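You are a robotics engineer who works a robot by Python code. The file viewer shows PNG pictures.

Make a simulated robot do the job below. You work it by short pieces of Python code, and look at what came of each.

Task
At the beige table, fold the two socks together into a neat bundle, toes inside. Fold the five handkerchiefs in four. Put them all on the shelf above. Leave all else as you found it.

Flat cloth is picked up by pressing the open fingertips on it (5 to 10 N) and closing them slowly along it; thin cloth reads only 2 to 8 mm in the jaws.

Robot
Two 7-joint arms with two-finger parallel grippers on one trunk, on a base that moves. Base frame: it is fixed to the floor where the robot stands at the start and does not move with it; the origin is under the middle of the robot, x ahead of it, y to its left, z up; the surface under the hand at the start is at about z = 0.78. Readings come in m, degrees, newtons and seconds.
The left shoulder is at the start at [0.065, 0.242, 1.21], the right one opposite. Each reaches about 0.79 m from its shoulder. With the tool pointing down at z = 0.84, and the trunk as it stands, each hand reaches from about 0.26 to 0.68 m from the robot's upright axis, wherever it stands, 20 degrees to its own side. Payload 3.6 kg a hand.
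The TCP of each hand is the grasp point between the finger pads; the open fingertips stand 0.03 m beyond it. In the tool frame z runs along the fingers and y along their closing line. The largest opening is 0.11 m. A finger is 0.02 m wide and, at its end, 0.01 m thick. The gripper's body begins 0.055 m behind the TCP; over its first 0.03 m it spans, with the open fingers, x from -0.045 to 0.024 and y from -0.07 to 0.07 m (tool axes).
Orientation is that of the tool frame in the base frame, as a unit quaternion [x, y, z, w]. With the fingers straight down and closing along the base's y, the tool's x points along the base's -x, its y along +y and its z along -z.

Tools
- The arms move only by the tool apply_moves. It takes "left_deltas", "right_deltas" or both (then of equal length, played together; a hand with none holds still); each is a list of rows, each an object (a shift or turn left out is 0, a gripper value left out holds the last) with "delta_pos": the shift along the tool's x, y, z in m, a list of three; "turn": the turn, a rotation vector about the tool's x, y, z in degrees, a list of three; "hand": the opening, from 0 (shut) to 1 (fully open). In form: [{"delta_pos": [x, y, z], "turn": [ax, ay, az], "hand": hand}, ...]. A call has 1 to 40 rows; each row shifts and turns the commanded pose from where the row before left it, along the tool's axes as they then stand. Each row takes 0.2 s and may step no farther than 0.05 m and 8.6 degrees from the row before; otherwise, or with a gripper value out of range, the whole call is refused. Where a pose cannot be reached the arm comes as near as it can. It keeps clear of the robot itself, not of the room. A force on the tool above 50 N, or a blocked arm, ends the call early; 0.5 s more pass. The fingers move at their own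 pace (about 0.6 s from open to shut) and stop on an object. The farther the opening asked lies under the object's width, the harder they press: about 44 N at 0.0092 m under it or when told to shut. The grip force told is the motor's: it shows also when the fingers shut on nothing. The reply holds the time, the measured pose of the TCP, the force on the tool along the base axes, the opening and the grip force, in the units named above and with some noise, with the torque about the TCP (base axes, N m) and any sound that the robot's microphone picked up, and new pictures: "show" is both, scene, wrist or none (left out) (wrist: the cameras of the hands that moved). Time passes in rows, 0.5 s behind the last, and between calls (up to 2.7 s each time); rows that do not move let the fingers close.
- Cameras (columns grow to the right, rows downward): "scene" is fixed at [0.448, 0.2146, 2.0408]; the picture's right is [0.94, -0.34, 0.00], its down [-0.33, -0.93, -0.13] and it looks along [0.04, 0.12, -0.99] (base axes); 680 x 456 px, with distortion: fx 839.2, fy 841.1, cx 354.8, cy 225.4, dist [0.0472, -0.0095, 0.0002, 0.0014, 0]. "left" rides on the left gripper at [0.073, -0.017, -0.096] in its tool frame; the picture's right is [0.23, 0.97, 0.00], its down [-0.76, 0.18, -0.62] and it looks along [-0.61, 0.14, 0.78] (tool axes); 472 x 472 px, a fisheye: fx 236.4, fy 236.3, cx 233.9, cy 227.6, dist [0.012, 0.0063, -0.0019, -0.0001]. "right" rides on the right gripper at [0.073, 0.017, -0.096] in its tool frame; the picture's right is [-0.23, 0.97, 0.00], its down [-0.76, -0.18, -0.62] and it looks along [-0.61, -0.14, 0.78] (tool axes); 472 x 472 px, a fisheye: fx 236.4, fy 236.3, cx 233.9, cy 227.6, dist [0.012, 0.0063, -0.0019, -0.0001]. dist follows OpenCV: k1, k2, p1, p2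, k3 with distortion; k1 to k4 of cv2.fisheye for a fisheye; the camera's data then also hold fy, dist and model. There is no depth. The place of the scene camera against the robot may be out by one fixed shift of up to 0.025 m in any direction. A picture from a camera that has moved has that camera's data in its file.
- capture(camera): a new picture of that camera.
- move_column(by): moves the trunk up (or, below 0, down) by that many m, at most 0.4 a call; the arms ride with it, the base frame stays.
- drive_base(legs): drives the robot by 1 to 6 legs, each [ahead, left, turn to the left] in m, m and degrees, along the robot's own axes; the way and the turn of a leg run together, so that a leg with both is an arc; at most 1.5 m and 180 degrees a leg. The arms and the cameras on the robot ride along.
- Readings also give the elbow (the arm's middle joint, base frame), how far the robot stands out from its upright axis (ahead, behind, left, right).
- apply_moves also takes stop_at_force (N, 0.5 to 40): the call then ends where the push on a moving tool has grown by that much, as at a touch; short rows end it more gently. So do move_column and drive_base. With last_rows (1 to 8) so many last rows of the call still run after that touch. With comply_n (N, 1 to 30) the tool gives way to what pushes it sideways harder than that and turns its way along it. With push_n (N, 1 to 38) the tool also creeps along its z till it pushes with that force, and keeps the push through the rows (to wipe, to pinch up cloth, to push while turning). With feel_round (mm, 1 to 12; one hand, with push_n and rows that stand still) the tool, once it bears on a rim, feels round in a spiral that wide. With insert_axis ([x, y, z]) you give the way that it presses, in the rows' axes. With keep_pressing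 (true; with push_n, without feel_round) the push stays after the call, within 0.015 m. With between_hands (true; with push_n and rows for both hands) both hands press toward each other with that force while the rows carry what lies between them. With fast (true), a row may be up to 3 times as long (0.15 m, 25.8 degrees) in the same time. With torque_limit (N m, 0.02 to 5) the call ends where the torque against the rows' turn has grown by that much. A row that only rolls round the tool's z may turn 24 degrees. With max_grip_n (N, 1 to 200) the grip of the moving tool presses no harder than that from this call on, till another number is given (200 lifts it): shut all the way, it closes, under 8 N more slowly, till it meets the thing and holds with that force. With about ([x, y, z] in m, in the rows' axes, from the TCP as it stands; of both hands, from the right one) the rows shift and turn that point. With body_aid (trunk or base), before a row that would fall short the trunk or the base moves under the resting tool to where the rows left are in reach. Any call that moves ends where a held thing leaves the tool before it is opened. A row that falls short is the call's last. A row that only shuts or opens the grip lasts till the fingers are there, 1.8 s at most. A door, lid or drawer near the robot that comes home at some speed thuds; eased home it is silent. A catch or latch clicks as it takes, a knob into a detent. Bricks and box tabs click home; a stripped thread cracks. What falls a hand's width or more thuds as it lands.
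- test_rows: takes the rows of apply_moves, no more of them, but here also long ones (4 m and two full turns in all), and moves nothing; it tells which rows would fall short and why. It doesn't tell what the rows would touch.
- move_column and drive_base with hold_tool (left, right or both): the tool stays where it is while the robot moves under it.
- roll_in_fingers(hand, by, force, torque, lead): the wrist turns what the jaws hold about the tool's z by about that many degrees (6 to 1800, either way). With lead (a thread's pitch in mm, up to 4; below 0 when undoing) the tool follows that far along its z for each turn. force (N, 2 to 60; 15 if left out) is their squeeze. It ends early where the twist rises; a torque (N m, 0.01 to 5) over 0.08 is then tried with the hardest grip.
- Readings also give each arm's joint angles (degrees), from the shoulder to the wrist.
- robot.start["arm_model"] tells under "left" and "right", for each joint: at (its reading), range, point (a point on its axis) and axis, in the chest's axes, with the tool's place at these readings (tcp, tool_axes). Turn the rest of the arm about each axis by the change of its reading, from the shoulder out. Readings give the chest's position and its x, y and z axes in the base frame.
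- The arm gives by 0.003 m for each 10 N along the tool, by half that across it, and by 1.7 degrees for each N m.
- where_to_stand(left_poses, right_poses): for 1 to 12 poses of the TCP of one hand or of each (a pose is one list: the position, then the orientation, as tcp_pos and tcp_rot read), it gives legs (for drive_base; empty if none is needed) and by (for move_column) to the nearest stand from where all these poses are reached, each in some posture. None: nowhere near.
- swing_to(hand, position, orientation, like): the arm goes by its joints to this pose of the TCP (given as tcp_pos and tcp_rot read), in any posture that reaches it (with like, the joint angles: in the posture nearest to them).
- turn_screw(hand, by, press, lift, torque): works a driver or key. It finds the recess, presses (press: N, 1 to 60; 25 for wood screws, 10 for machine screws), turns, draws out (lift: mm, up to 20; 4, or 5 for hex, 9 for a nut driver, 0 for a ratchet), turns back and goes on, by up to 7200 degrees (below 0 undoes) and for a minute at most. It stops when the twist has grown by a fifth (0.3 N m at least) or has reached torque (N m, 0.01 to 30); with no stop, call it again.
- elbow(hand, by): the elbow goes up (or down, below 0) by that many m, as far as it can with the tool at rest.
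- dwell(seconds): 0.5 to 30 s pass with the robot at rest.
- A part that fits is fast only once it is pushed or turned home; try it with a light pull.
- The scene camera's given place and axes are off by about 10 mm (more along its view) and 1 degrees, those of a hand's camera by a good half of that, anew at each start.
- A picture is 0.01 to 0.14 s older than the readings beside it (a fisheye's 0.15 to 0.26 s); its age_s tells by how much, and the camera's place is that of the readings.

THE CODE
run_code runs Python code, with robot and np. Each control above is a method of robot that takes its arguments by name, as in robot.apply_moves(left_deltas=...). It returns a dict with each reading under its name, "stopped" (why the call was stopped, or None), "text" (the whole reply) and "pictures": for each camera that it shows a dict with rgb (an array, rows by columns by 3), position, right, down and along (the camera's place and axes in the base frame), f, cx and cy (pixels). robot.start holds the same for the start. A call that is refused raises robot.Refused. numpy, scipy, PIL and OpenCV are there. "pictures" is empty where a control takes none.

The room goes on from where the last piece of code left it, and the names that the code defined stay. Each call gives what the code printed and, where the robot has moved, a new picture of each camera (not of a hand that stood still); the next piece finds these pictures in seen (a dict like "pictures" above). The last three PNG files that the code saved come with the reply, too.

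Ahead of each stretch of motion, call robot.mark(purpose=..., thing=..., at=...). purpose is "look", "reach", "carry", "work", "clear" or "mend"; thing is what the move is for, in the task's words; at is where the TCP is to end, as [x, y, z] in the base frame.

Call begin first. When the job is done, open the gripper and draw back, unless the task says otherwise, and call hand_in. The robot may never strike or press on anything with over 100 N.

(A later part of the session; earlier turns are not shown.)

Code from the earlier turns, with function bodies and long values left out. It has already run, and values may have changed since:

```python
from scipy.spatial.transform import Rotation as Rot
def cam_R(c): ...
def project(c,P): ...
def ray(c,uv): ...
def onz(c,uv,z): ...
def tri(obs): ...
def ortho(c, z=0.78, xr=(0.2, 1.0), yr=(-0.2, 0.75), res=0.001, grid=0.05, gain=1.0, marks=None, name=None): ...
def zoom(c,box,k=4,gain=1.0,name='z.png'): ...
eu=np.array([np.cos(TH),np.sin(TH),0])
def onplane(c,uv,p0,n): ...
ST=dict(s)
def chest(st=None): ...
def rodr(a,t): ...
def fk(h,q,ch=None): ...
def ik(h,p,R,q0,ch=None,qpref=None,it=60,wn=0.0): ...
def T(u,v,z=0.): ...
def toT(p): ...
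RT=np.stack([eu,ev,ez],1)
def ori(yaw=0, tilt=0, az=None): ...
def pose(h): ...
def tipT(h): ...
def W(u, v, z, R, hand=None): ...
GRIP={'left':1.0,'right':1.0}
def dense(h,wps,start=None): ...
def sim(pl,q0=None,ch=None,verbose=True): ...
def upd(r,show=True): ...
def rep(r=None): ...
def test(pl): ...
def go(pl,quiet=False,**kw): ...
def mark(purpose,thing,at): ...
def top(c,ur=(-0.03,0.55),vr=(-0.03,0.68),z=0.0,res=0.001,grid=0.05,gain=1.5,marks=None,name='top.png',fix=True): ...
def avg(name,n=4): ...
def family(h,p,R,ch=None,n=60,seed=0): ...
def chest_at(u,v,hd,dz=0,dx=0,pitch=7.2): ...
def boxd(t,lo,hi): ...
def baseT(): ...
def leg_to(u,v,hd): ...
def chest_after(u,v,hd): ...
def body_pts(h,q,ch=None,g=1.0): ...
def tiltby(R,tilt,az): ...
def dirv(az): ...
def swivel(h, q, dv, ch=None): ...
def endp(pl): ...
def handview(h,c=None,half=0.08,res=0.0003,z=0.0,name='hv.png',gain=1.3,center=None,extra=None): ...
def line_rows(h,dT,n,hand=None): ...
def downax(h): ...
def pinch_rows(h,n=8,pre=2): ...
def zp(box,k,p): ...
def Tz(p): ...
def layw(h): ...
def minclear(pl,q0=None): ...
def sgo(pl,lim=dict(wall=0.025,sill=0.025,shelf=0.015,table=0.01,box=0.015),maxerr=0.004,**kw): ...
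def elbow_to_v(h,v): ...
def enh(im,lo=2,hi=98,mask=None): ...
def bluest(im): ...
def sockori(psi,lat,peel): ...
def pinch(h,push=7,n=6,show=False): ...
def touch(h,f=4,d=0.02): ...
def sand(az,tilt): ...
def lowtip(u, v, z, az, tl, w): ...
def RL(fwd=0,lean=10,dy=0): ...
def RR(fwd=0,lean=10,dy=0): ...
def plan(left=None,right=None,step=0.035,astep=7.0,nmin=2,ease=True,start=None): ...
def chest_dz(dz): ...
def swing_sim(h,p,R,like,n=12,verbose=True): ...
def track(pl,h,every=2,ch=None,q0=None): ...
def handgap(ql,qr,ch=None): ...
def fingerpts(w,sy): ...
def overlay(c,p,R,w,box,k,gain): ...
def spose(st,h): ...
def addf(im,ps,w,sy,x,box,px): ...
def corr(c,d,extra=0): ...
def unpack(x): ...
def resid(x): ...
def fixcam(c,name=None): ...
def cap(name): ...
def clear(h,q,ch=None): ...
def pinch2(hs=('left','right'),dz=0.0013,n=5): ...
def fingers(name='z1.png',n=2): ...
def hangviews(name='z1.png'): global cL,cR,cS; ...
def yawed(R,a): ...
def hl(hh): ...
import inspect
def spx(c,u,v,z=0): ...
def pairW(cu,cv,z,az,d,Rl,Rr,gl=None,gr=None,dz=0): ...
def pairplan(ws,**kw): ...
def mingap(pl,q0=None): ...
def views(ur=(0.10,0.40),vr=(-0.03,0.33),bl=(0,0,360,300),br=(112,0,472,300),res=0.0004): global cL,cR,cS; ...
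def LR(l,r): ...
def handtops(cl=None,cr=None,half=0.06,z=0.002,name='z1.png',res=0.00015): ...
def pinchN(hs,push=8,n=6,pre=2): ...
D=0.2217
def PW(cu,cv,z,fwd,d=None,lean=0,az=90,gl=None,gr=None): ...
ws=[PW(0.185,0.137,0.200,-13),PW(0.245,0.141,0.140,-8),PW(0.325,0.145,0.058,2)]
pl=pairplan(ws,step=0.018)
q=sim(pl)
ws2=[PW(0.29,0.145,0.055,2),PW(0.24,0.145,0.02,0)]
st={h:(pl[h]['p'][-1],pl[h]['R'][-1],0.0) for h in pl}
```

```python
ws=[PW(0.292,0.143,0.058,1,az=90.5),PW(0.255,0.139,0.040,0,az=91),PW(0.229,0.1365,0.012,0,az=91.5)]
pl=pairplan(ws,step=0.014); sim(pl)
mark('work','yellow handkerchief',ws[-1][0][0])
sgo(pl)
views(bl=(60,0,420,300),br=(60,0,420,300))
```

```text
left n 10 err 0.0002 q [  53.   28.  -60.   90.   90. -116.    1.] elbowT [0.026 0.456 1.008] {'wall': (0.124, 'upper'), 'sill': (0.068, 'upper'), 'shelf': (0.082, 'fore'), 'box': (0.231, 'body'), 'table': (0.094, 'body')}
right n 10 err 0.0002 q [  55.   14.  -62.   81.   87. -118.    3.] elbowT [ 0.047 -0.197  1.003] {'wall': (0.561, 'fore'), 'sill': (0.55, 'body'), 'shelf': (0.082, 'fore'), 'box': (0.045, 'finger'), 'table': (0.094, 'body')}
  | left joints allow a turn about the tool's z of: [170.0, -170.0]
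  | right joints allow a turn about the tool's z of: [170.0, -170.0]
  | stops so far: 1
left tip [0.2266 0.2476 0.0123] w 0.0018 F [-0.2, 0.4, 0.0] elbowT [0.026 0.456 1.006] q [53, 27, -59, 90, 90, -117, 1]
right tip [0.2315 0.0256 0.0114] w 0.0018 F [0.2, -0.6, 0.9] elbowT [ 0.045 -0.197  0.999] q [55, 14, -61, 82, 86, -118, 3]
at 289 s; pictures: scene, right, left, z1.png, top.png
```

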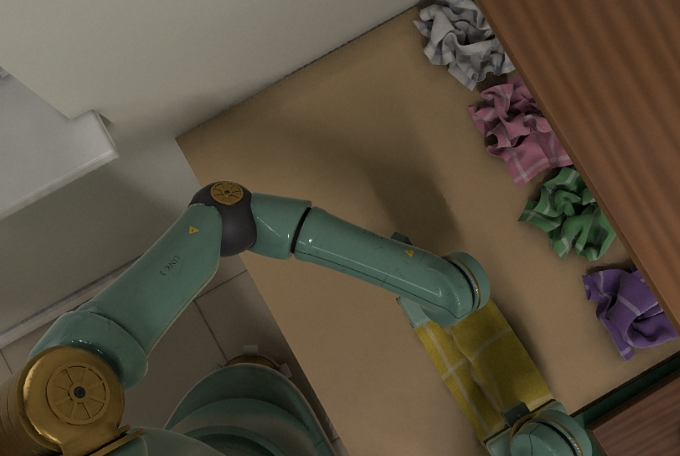

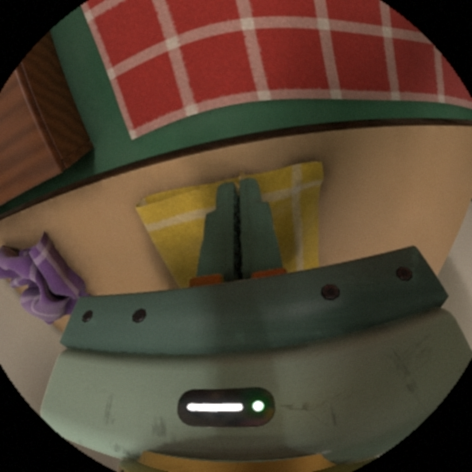

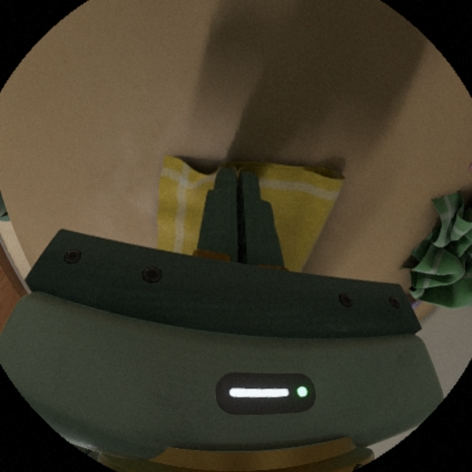

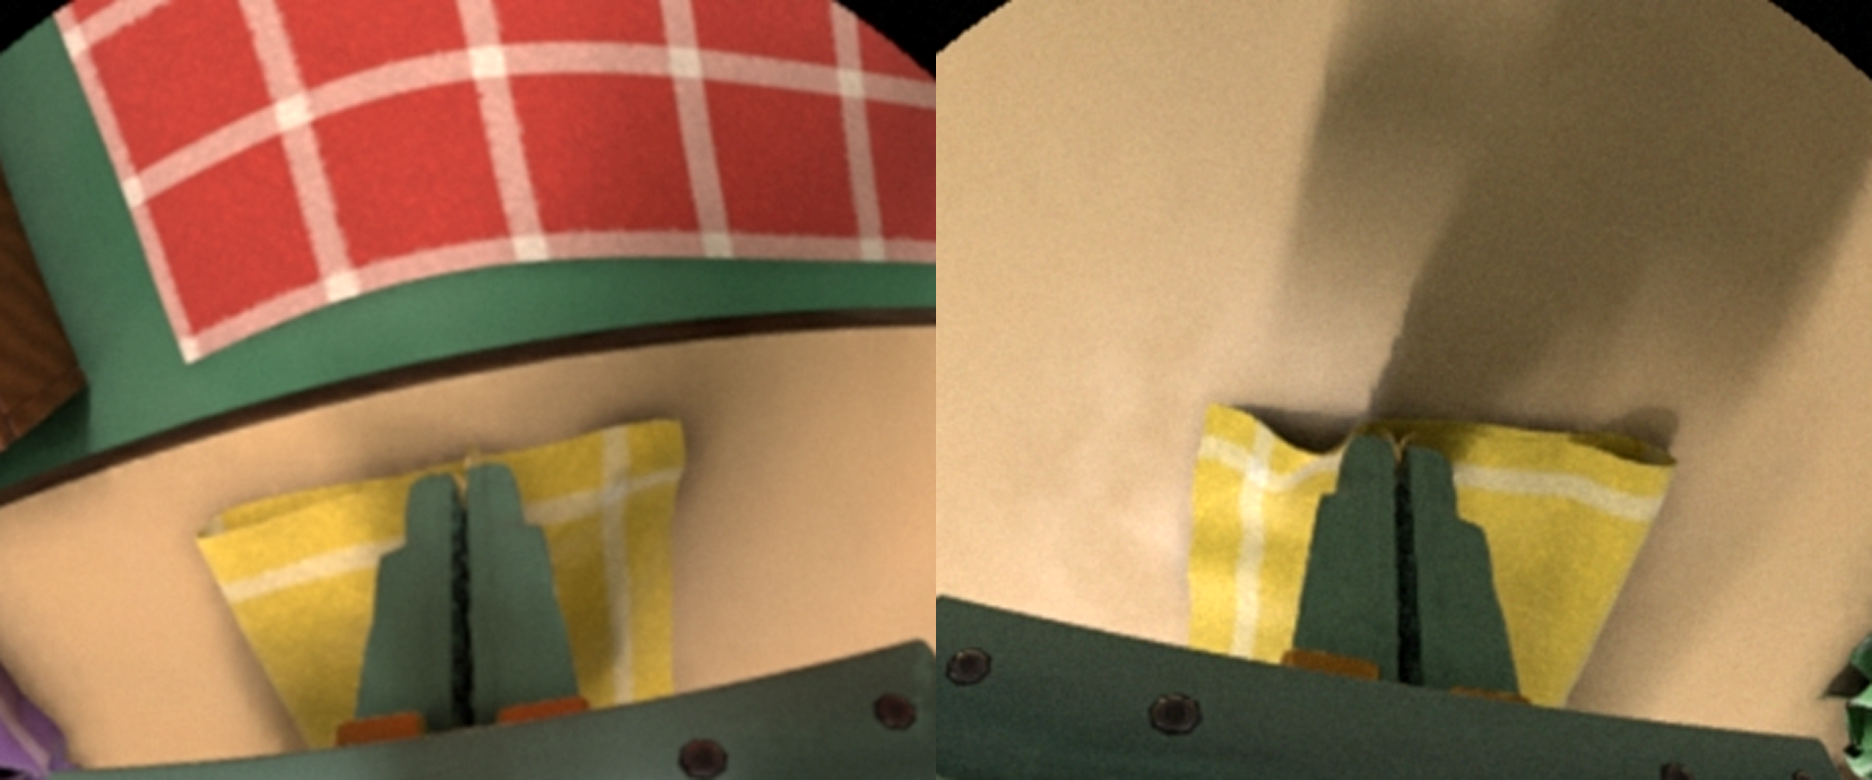

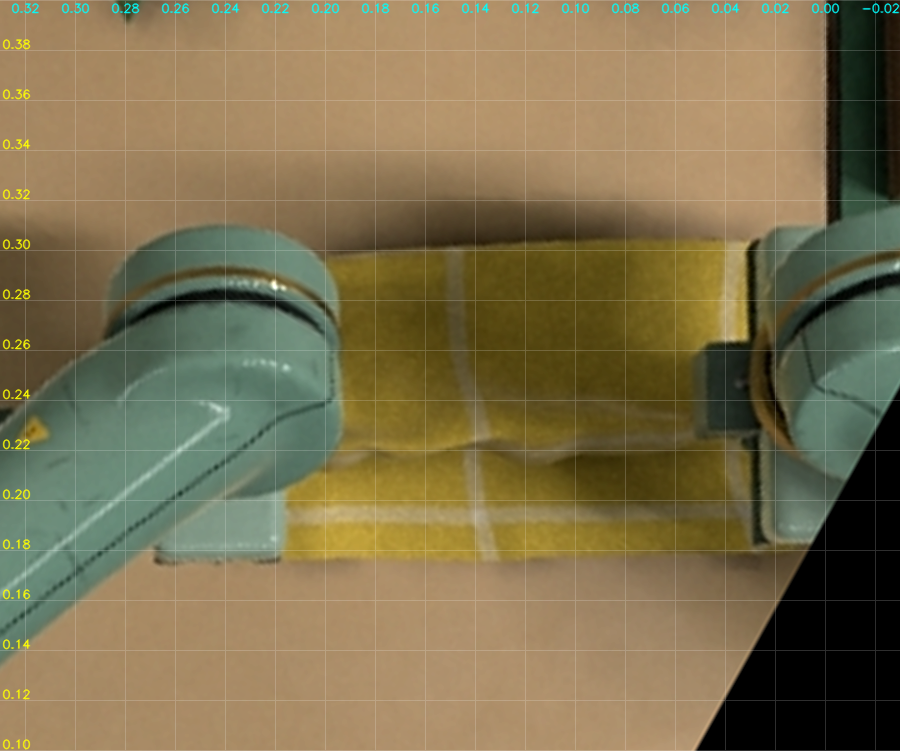

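```python
Rl=RL(0,0,1.5); Rr=RR(0,0,1.5)
pl=plan(left=[W(0.2275,0.2476,0.0014,Rl)],right=[W(0.2335,0.0256,0.0005,Rr)],nmin=3,ease=False); sgo(pl)
def pressopen(hs,w=0.046,n=6,sgn={'left':-1,'right':1}):
    # open while shifting so that the far finger stays where it is
    kw={}
    for h in hs:
        d=-(w+0.001)/2/n
        R=pose(h)[1]; y=R[:,1]; s=np.sign(y@eu)
        kw[h+'_deltas']=[{'delta_pos':[0,float(s*d),0],'hand':float(w/0.11*(i+1)/n)} for i in range(n)]
    t0=ST['time']; r=upd(robot.apply_moves(**kw))
    for h in hs: GRIP[h]=w/0.11
    print('took',round(ST['time']-t0,1)); return r
```

```text
| left joints allow a turn about the tool's z of: [170.0, -170.0]
  | right joints allow a turn about the tool's z of: [190.0, -170.0]
  | stops so far: 1
left tip [0.2276 0.2477 0.0027] w 0.0018 F [-0.9, 0.9, 5.3] elbowT [0.024 0.454 1.002] q [52, 27, -59, 89, 88, -115, 0]
right tip [0.2337 0.0259 0.0014] w 0.0018 F [-0.3, -0.8, 4.2] elbowT [ 0.043 -0.193  0.997] q [54, 13, -61, 80, 84, -116, 0]
at 290 s; pictures: scene, right, left
```

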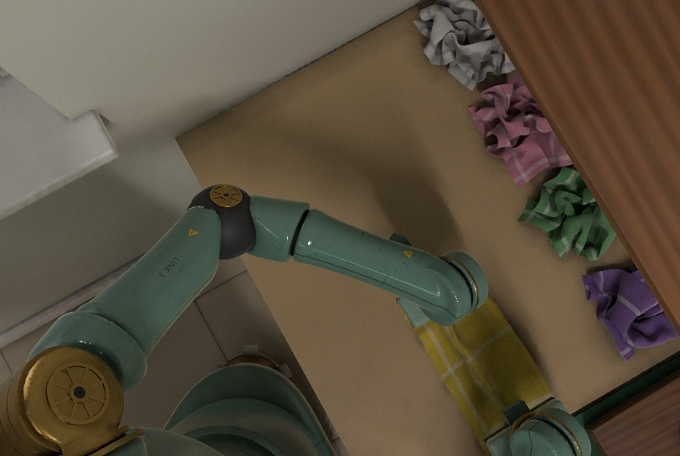

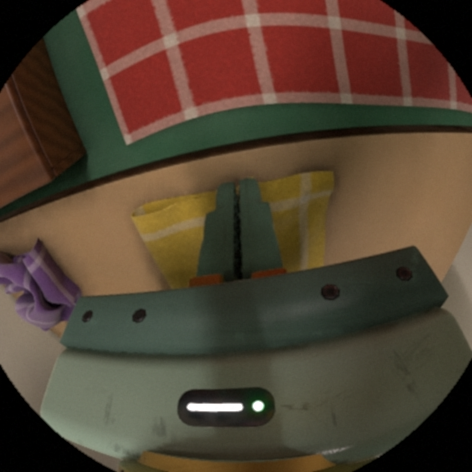

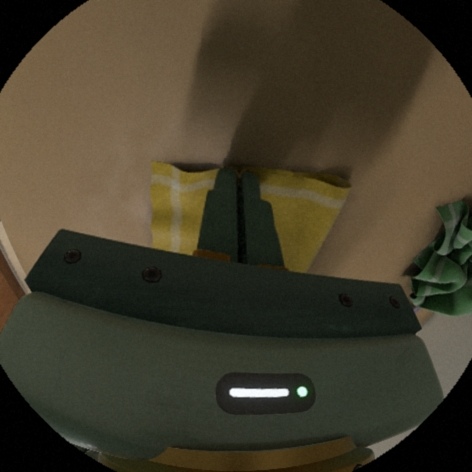

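```python
pressopen(('left','right'),0.042,7)
views(bl=(60,50,420,300),br=(60,50,420,300))
```

```text
| left joints allow a turn about the tool's z of: [170.0, -170.0]
  | right joints allow a turn about the tool's z of: [170.0, -170.0]
  | stops so far: 1
left tip [0.2059 0.2469 0.0028] w 0.0421 F [0.8, 0.6, 3.5] elbowT [0.014 0.464 1.   ] q [50, 29, -60, 95, 88, -116, 4]
right tip [0.2129 0.0256 0.0015] w 0.0423 F [0.7, 0.1, 3.5] elbowT [ 0.036 -0.203  0.992] q [53, 15, -63, 85, 85, -118, 5]
took 1.8
at 292 s; pictures: scene, right, left, z1.png, top.png
```

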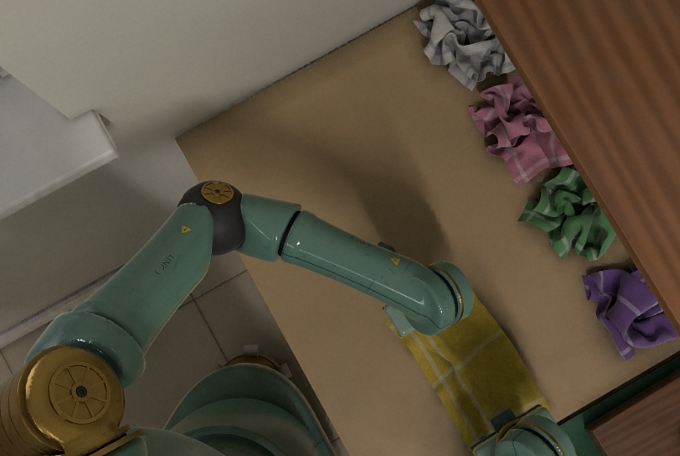

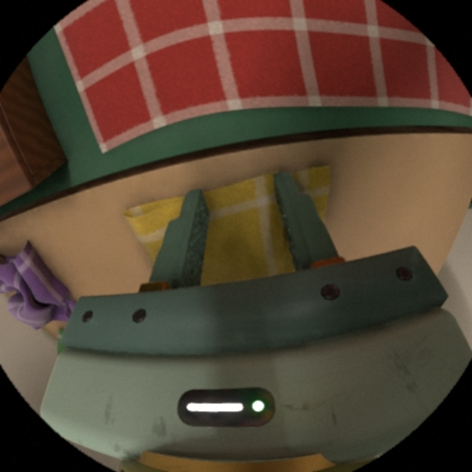

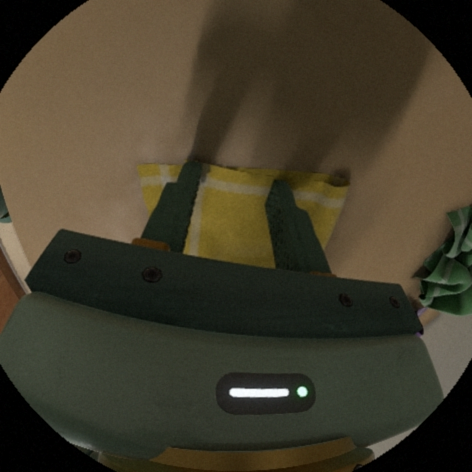

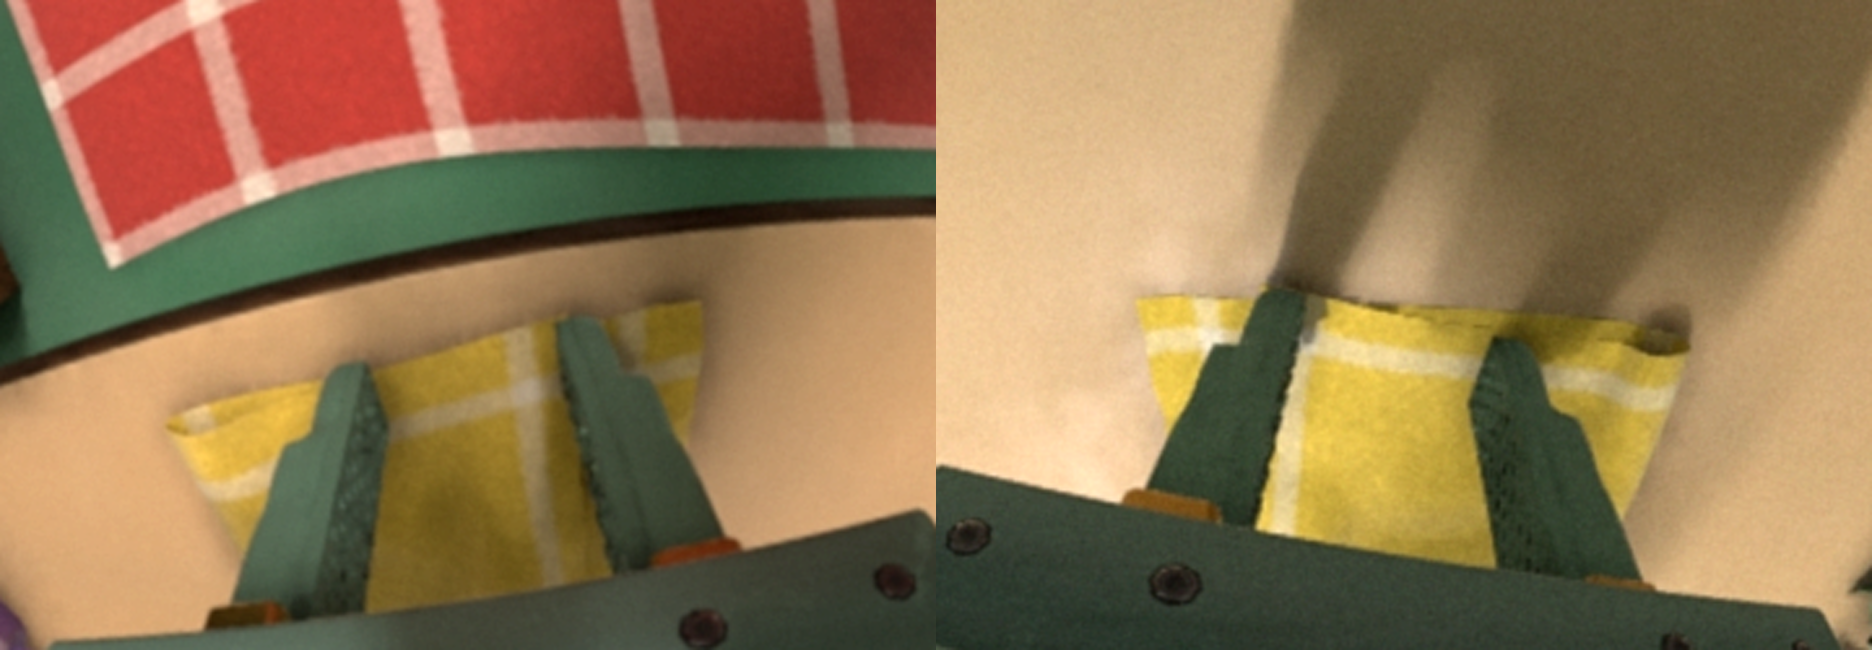

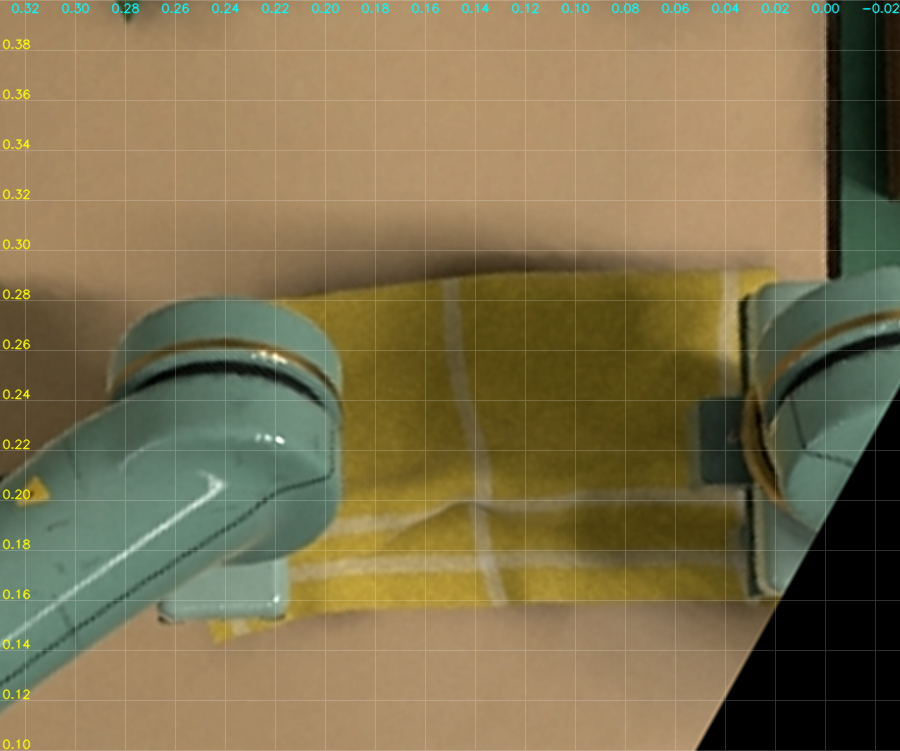

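```python
handtops(cl=(0.19,0.235),cr=(0.19,0.04),z=0.003)
for h in ('left','right'):
    R=pose(h)[1]; F=np.array(ST[h+'_force']); M=np.array(ST[h+'_ft_torque']); print(h,'F',(RT.T@F).round(2),'M(table)',(RT.T@M).round(3),'ztool',(RT.T@R[:,2]).round(4))
```

```text
left F [0.89 0.46 3.5 ] M(table) [-0.041 -0.003  0.   ] ztool [ 0.003   0.0026 -1.    ]
right F [ 0.71 -0.02  3.5 ] M(table) [ 0.047 -0.079 -0.01 ] ztool [ 0.0026 -0.003  -1.    ]
at 292 s; pictures: z1.png
```

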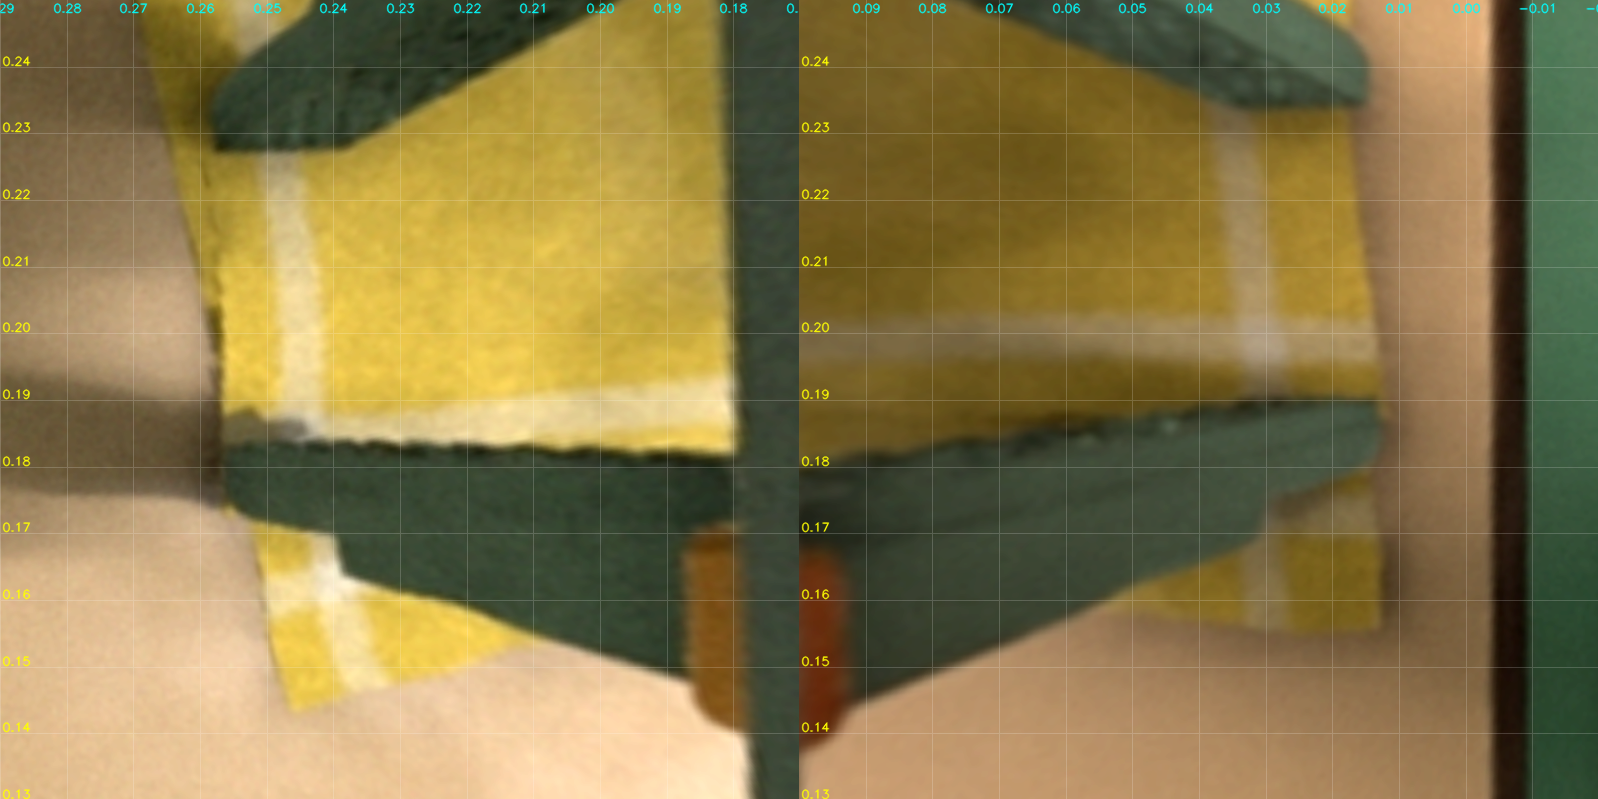

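```python
def nearW(h,uf,v,zn,gap,al,dy=0):
    # pose by the near finger: its face at uf, its lowest edge at zn, visible gap, far finger raised by tilt al
    R=(RL if h=='left' else RR)(al,0,dy); a=np.radians(al); e=dirv(dy)
    c=np.array([uf,v])+e*gap/2*np.cos(a)
    return W(*c,zn+(gap/2+0.008)*np.sin(a),R,max(gap-0.0028,0)/0.11)
mark('mend','yellow handkerchief',nearW('left',0.153,0.238,0.002,0.006,3)[0])
pl=plan(left=[W(0.204,0.246,0.010,RL(0.5,0,1.5),0.37),nearW('left',0.153,0.238,0.010,0.024,1.3,3)],
        right=[W(0.211,0.0256,0.009,RR(0.5,0,1.5),0.37),nearW('right',0.163,0.026,0.009,0.025,1.3,0)],step=0.012)
sim(pl); sgo(pl)
cR=avg('right',2); cL=avg('left',2); handtops(cl=(0.18,0.235),cr=(0.18,0.04),z=0.003)
```

```text
left n 6 err 0.0001 q [  48.   32.  -63.  106.   89. -118.   14.] elbowT [0.    0.479 0.997] {'wall': (0.101, 'upper'), 'sill': (0.036, 'upper'), 'shelf': (0.187, 'fore'), 'box': (0.231, 'body'), 'table': (0.085, 'body')}
right n 6 err 0.0002 q [  50.   18.  -65.   96.   87. -122.   15.] elbowT [ 0.024 -0.222  0.985] {'wall': (0.571, 'fore'), 'sill': (0.53, 'body'), 'shelf': (0.183, 'fore'), 'box': (0.058, 'body'), 'table': (0.083, 'body')}
  | left joints allow a turn about the tool's z of: [180.0, -160.0]
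  | right joints allow a turn about the tool's z of: [170.0, -180.0]
  | stops so far: 1
left tip [0.1651 0.2388 0.0085] w 0.0201 F [-0.4, 0.2, -0.1] elbowT [-0.     0.481  0.997] q [48, 32, -63, 106, 88, -117, 13]
right tip [0.1754 0.0256 0.0079] w 0.0213 F [0.3, -0.2, 0.2] elbowT [ 0.024 -0.223  0.985] q [50, 19, -65, 96, 87, -121, 15]
at 294 s; pictures: scene, right, left, z1.png
```

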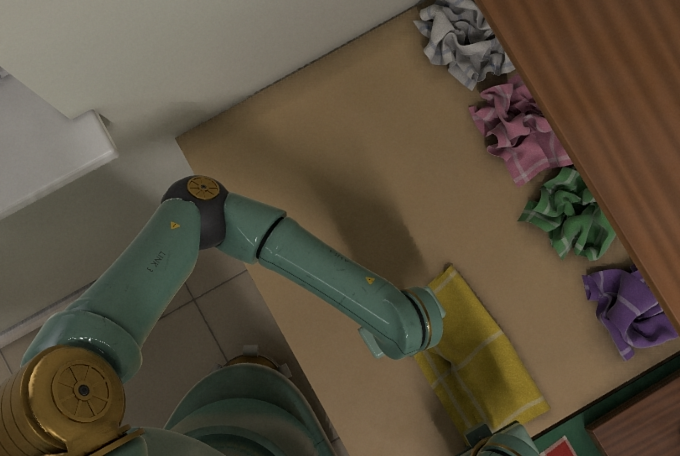

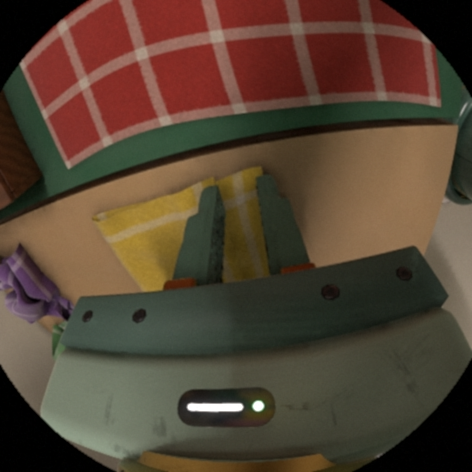

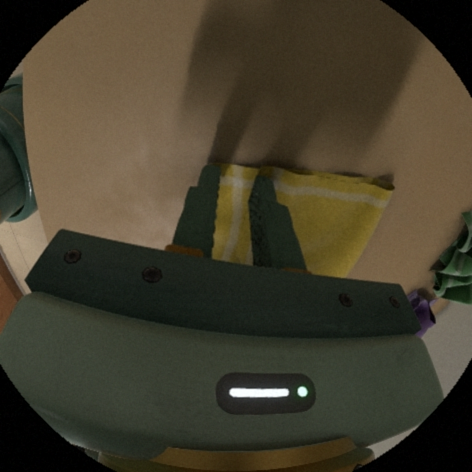

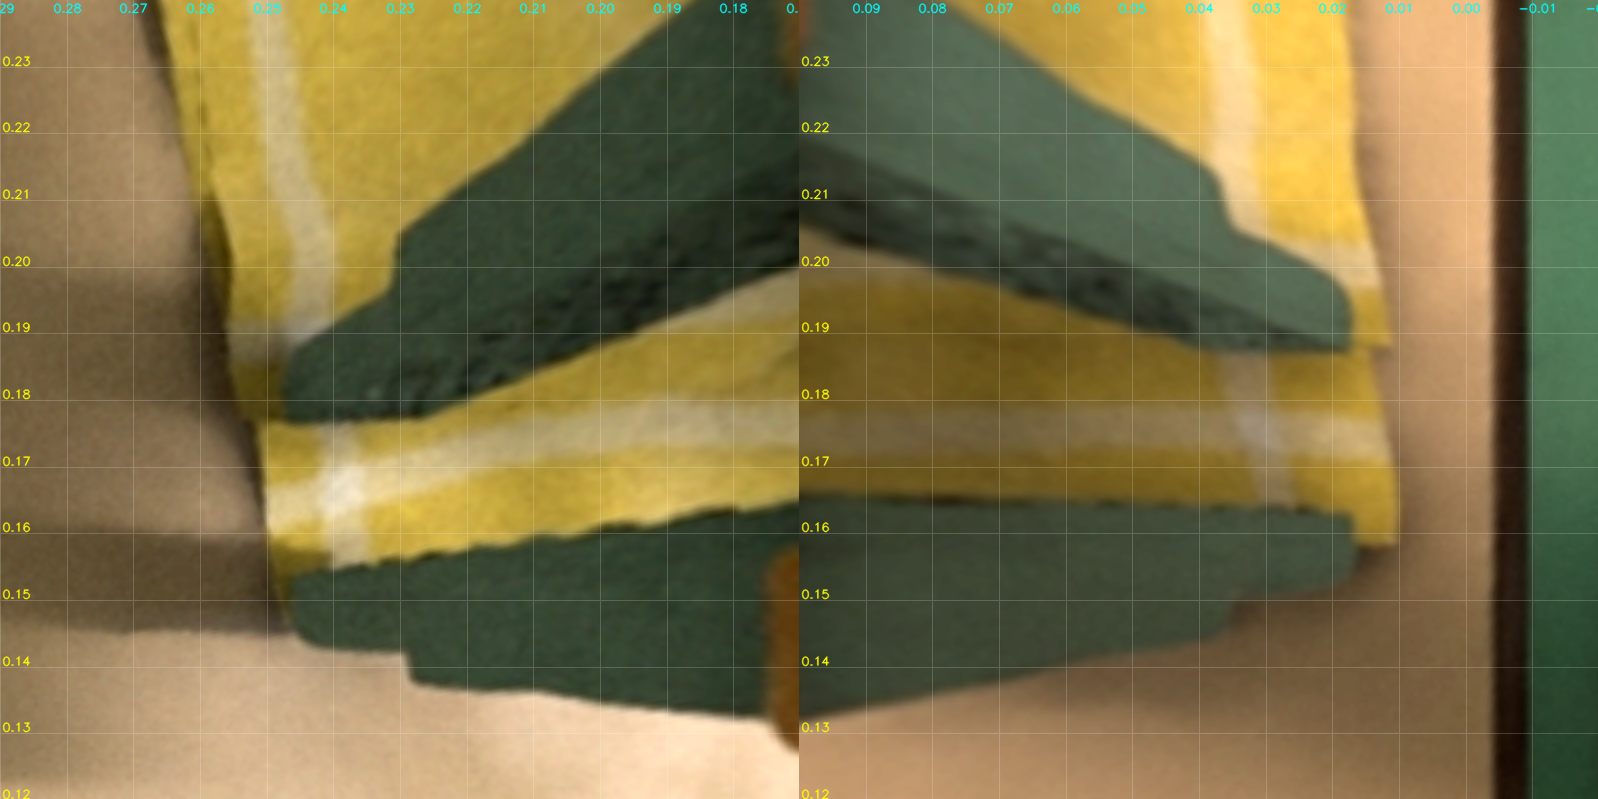

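```python
pl=plan(left=[nearW('left',0.155,0.238,0.0009,0.024,1.3,3)],right=[nearW('right',0.165,0.025,0.0,0.025,1.3,0)],nmin=3,ease=False)
for h in pl:
    for rw in pl[h]['rows']: rw.pop('hand',None)
sgo(pl)
def loads():
    for h in ('left','right'):
        F=RT.T@np.array(ST[h+'_force']); M=RT.T@np.array(ST[h+'_ft_torque']); print(h,'F',F.round(2),'M',M.round(3),'cop_u',round((-0.03*F[0]-M[1])/max(F[2],0.1),4))
loads()
```

```text
| left joints allow a turn about the tool's z of: [180.0, -160.0]
  | right joints allow a turn about the tool's z of: [160.0, -180.0]
  | stops so far: 1
left tip [0.1665 0.2385 0.0026] w 0.0201 F [-1.4, 0.9, 4.3] elbowT [-0.001  0.478  0.995] q [48, 32, -63, 104, 88, -116, 12]
right tip [0.1764 0.0253 0.0013] w 0.0213 F [0.0, -0.6, 1.7] elbowT [ 0.023 -0.222  0.983] q [50, 18, -65, 95, 85, -120, 14]
left F [-1.23  1.13  4.3 ] M [-0.055 -0.082  0.01 ] cop_u 0.0276
right F [-0.1  -0.59  1.7 ] M [ 0.061 -0.    -0.01 ] cop_u 0.002
at 295 s; pictures: scene, right, left
```

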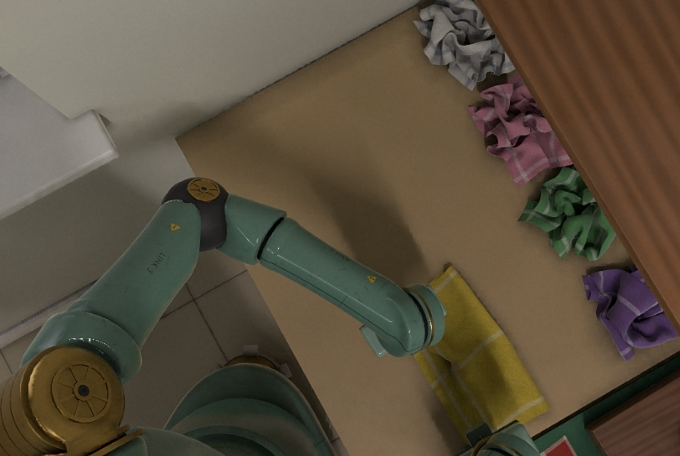

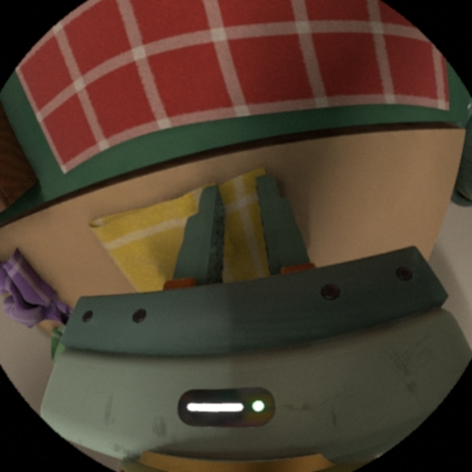

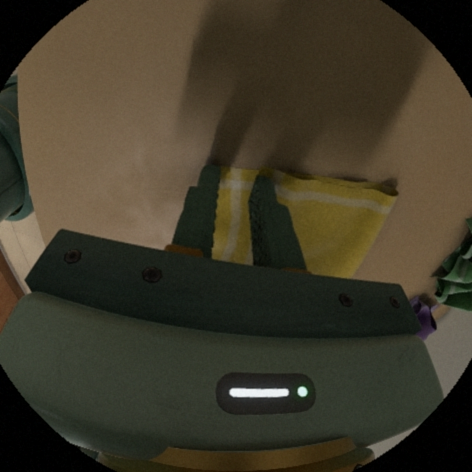

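```python
def rows_from(wps):
    rows=[]
    for (p0,R0,g0),(p1,R1,g1) in zip(wps[:-1],wps[1:]):
        rw={'delta_pos':[float(x) for x in R0.T@(p1-p0)],'turn':[float(x) for x in np.degrees(Rot.from_matrix(R0.T@R1).as_rotvec())]}
        if g1 is not None and g1!=g0: rw['hand']=float(g1)
        rows.append(rw)
    return rows
wl=[nearW('left',0.155,0.238,0.0009,0.024,1.3,3),nearW('left',0.155,0.238,0.0007,0.024,2.3,3)]+[nearW('left',0.155,0.238,0.0007,g,a,3) for g,a in [(0.0192,2.6),(0.0147,3.0),(0.0102,3.6),(0.0057,4.4)]]
wr=[nearW('right',0.165,0.025,0.0,0.025,1.3,0),nearW('right',0.165,0.025,-0.0006,0.025,1.6,0)]+[nearW('right',0.165,0.025,-0.0006,g,a,0) for g,a in [(0.0200,1.9),(0.0152,2.3),(0.0104,2.9),(0.0057,3.7)]]
r=upd(robot.apply_moves(left_deltas=rows_from(wl),right_deltas=rows_from(wr))); GRIP['left']=wl[-1][2]; GRIP['right']=wr[-1][2]; loads()
cR=avg('right',2); cL=avg('left',2); handtops(cl=(0.18,0.235),cr=(0.18,0.04),z=0.003)
cS=avg('scene',3); top(cS,(0.10,0.34),(-0.03,0.33),res=0.0004,grid=0.02,name='top.png',fix=False);
```

```text
| left joints allow a turn about the tool's z of: [180.0, -160.0]
  | right joints allow a turn about the tool's z of: [180.0, -190.0]
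  | stops so far: 1
left tip [0.1575 0.2376 0.003 ] w 0.0019 F [-0.1, 0.5, 4.6] elbowT [-0.009  0.485  0.992] q [46, 33, -64, 109, 83, -116, 15]
right tip [0.1678 0.025  0.0016] w 0.002 F [0.1, 0.2, 4.2] elbowT [ 0.016 -0.229  0.979] q [49, 20, -66, 99, 82, -120, 16]
left F [-0.01  0.51  4.6 ] M [-0.054 -0.021  0.   ] cop_u 0.0047
right F [0.13 0.18 4.2 ] M [ 0.112  0.062 -0.03 ] cop_u -0.0157
at 296 s; pictures: scene, right, left, z1.png, top.png
```

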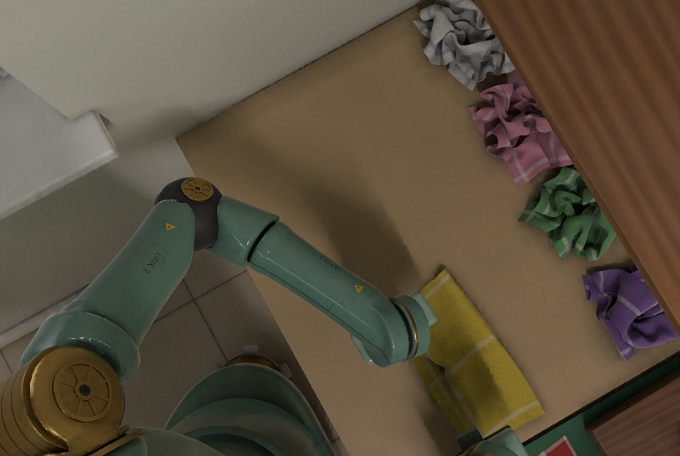

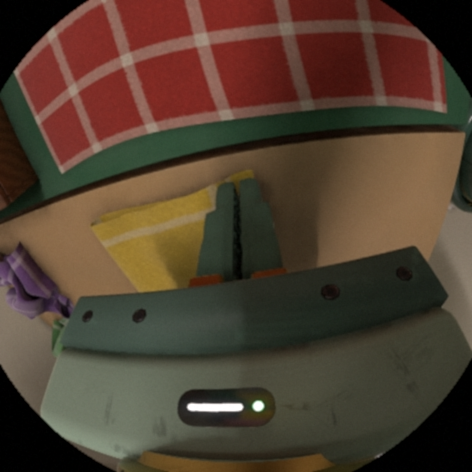

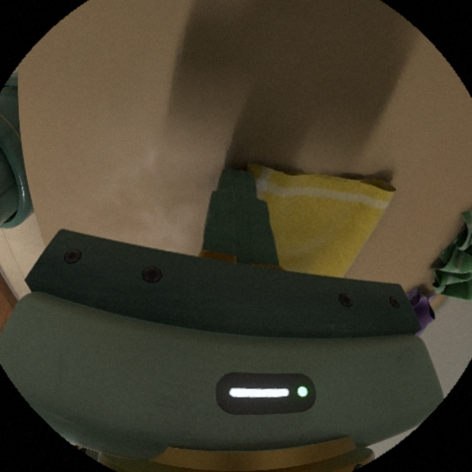

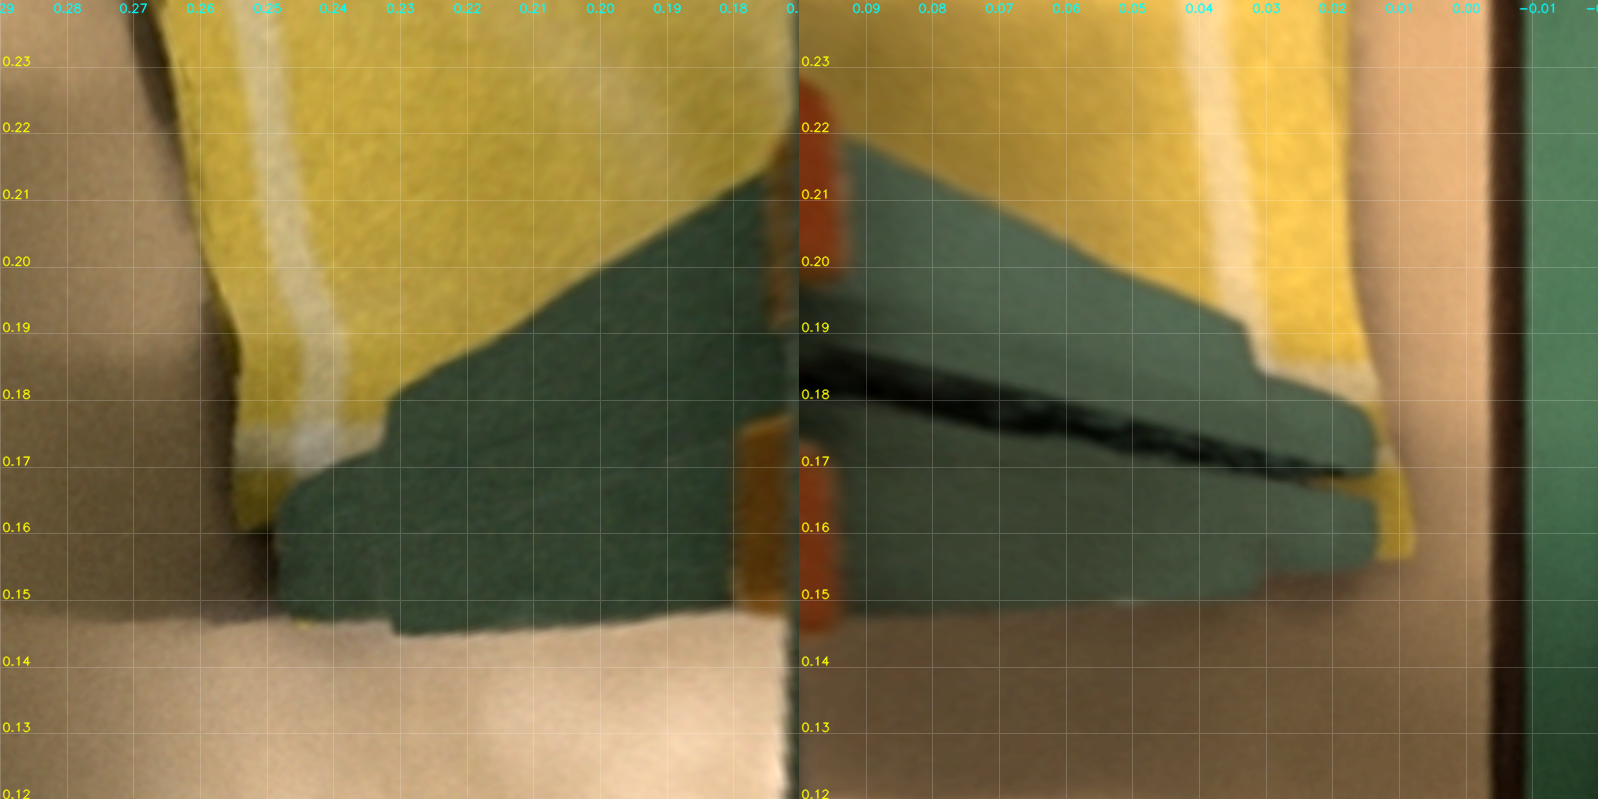

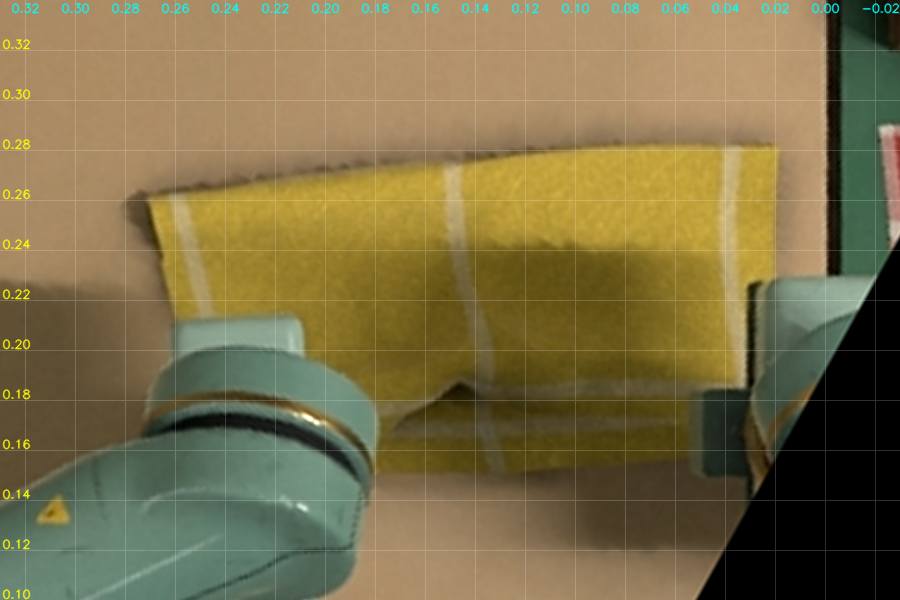

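```python
Rm=ori(6,0)
mark('reach','yellow handkerchief',W(0.215,0.138,0.003,Rm)[0])
pl=plan(left=[W(0.160,0.236,0.022,RL(3,0,8),0.10),W(0.195,0.18,0.045,ori(-35,0),0.35),W(0.215,0.138,0.022,Rm,0.43)],
        right=[W(0.168,0.023,0.022,RR(3,2,0),0.10),W(0.20,-0.02,0.07,RR(8,8,0),0.25),W(0.23,-0.04,0.10,RR(12,12,0),0.3)],astep=8)
sim(pl); print(mingap(pl)); sgo(pl)
cL=avg('left',3); cS=avg('scene',3)
top(cL,(0.12,0.32),(-0.01,0.30),z=0.003,res=0.0003,grid=0.02,gain=1.8,name='z1.png',fix=False)
top(cS,(0.10,0.34),(-0.03,0.33),res=0.0004,grid=0.02,name='top.png',fix=False);
```

```text
left n 14 err 0.0002 q [  58.   13.  -68.   84.   90. -118.  107.] elbowT [0.057 0.38  1.012] {'wall': (0.096, 'upper'), 'sill': (0.029, 'upper'), 'shelf': (0.163, 'fore'), 'box': (0.121, 'body'), 'table': (0.08, 'body')}
right n 14 err 0.0002 q [  51.   33.  -50.  109.   89. -112.    0.] elbowT [ 0.008 -0.302  1.014] {'wall': (0.572, 'fore'), 'sill': (0.529, 'body'), 'shelf': (0.172, 'fore'), 'box': (0.089, 'finger'), 'table': (0.079, 'body')}
(0.077, 'body', 'body')
  | left joints allow a turn about the tool's z of: [270.0, -60.0]
  | right joints allow a turn about the tool's z of: [170.0, -170.0]
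  | stops so far: 1
left tip [0.2149 0.1383 0.0206] w 0.0479 F [0.1, 0.2, 0.0] elbowT [0.057 0.381 1.012] q [58, 14, -68, 84, 90, -117, 107]
right tip [ 0.2294 -0.0401  0.099 ] w 0.031 F [0.0, -0.1, 0.0] elbowT [ 0.008 -0.302  1.014] q [51, 33, -50, 109, 89, -112, 1]
at 300 s; pictures: scene, right, left, z1.png, top.png
```

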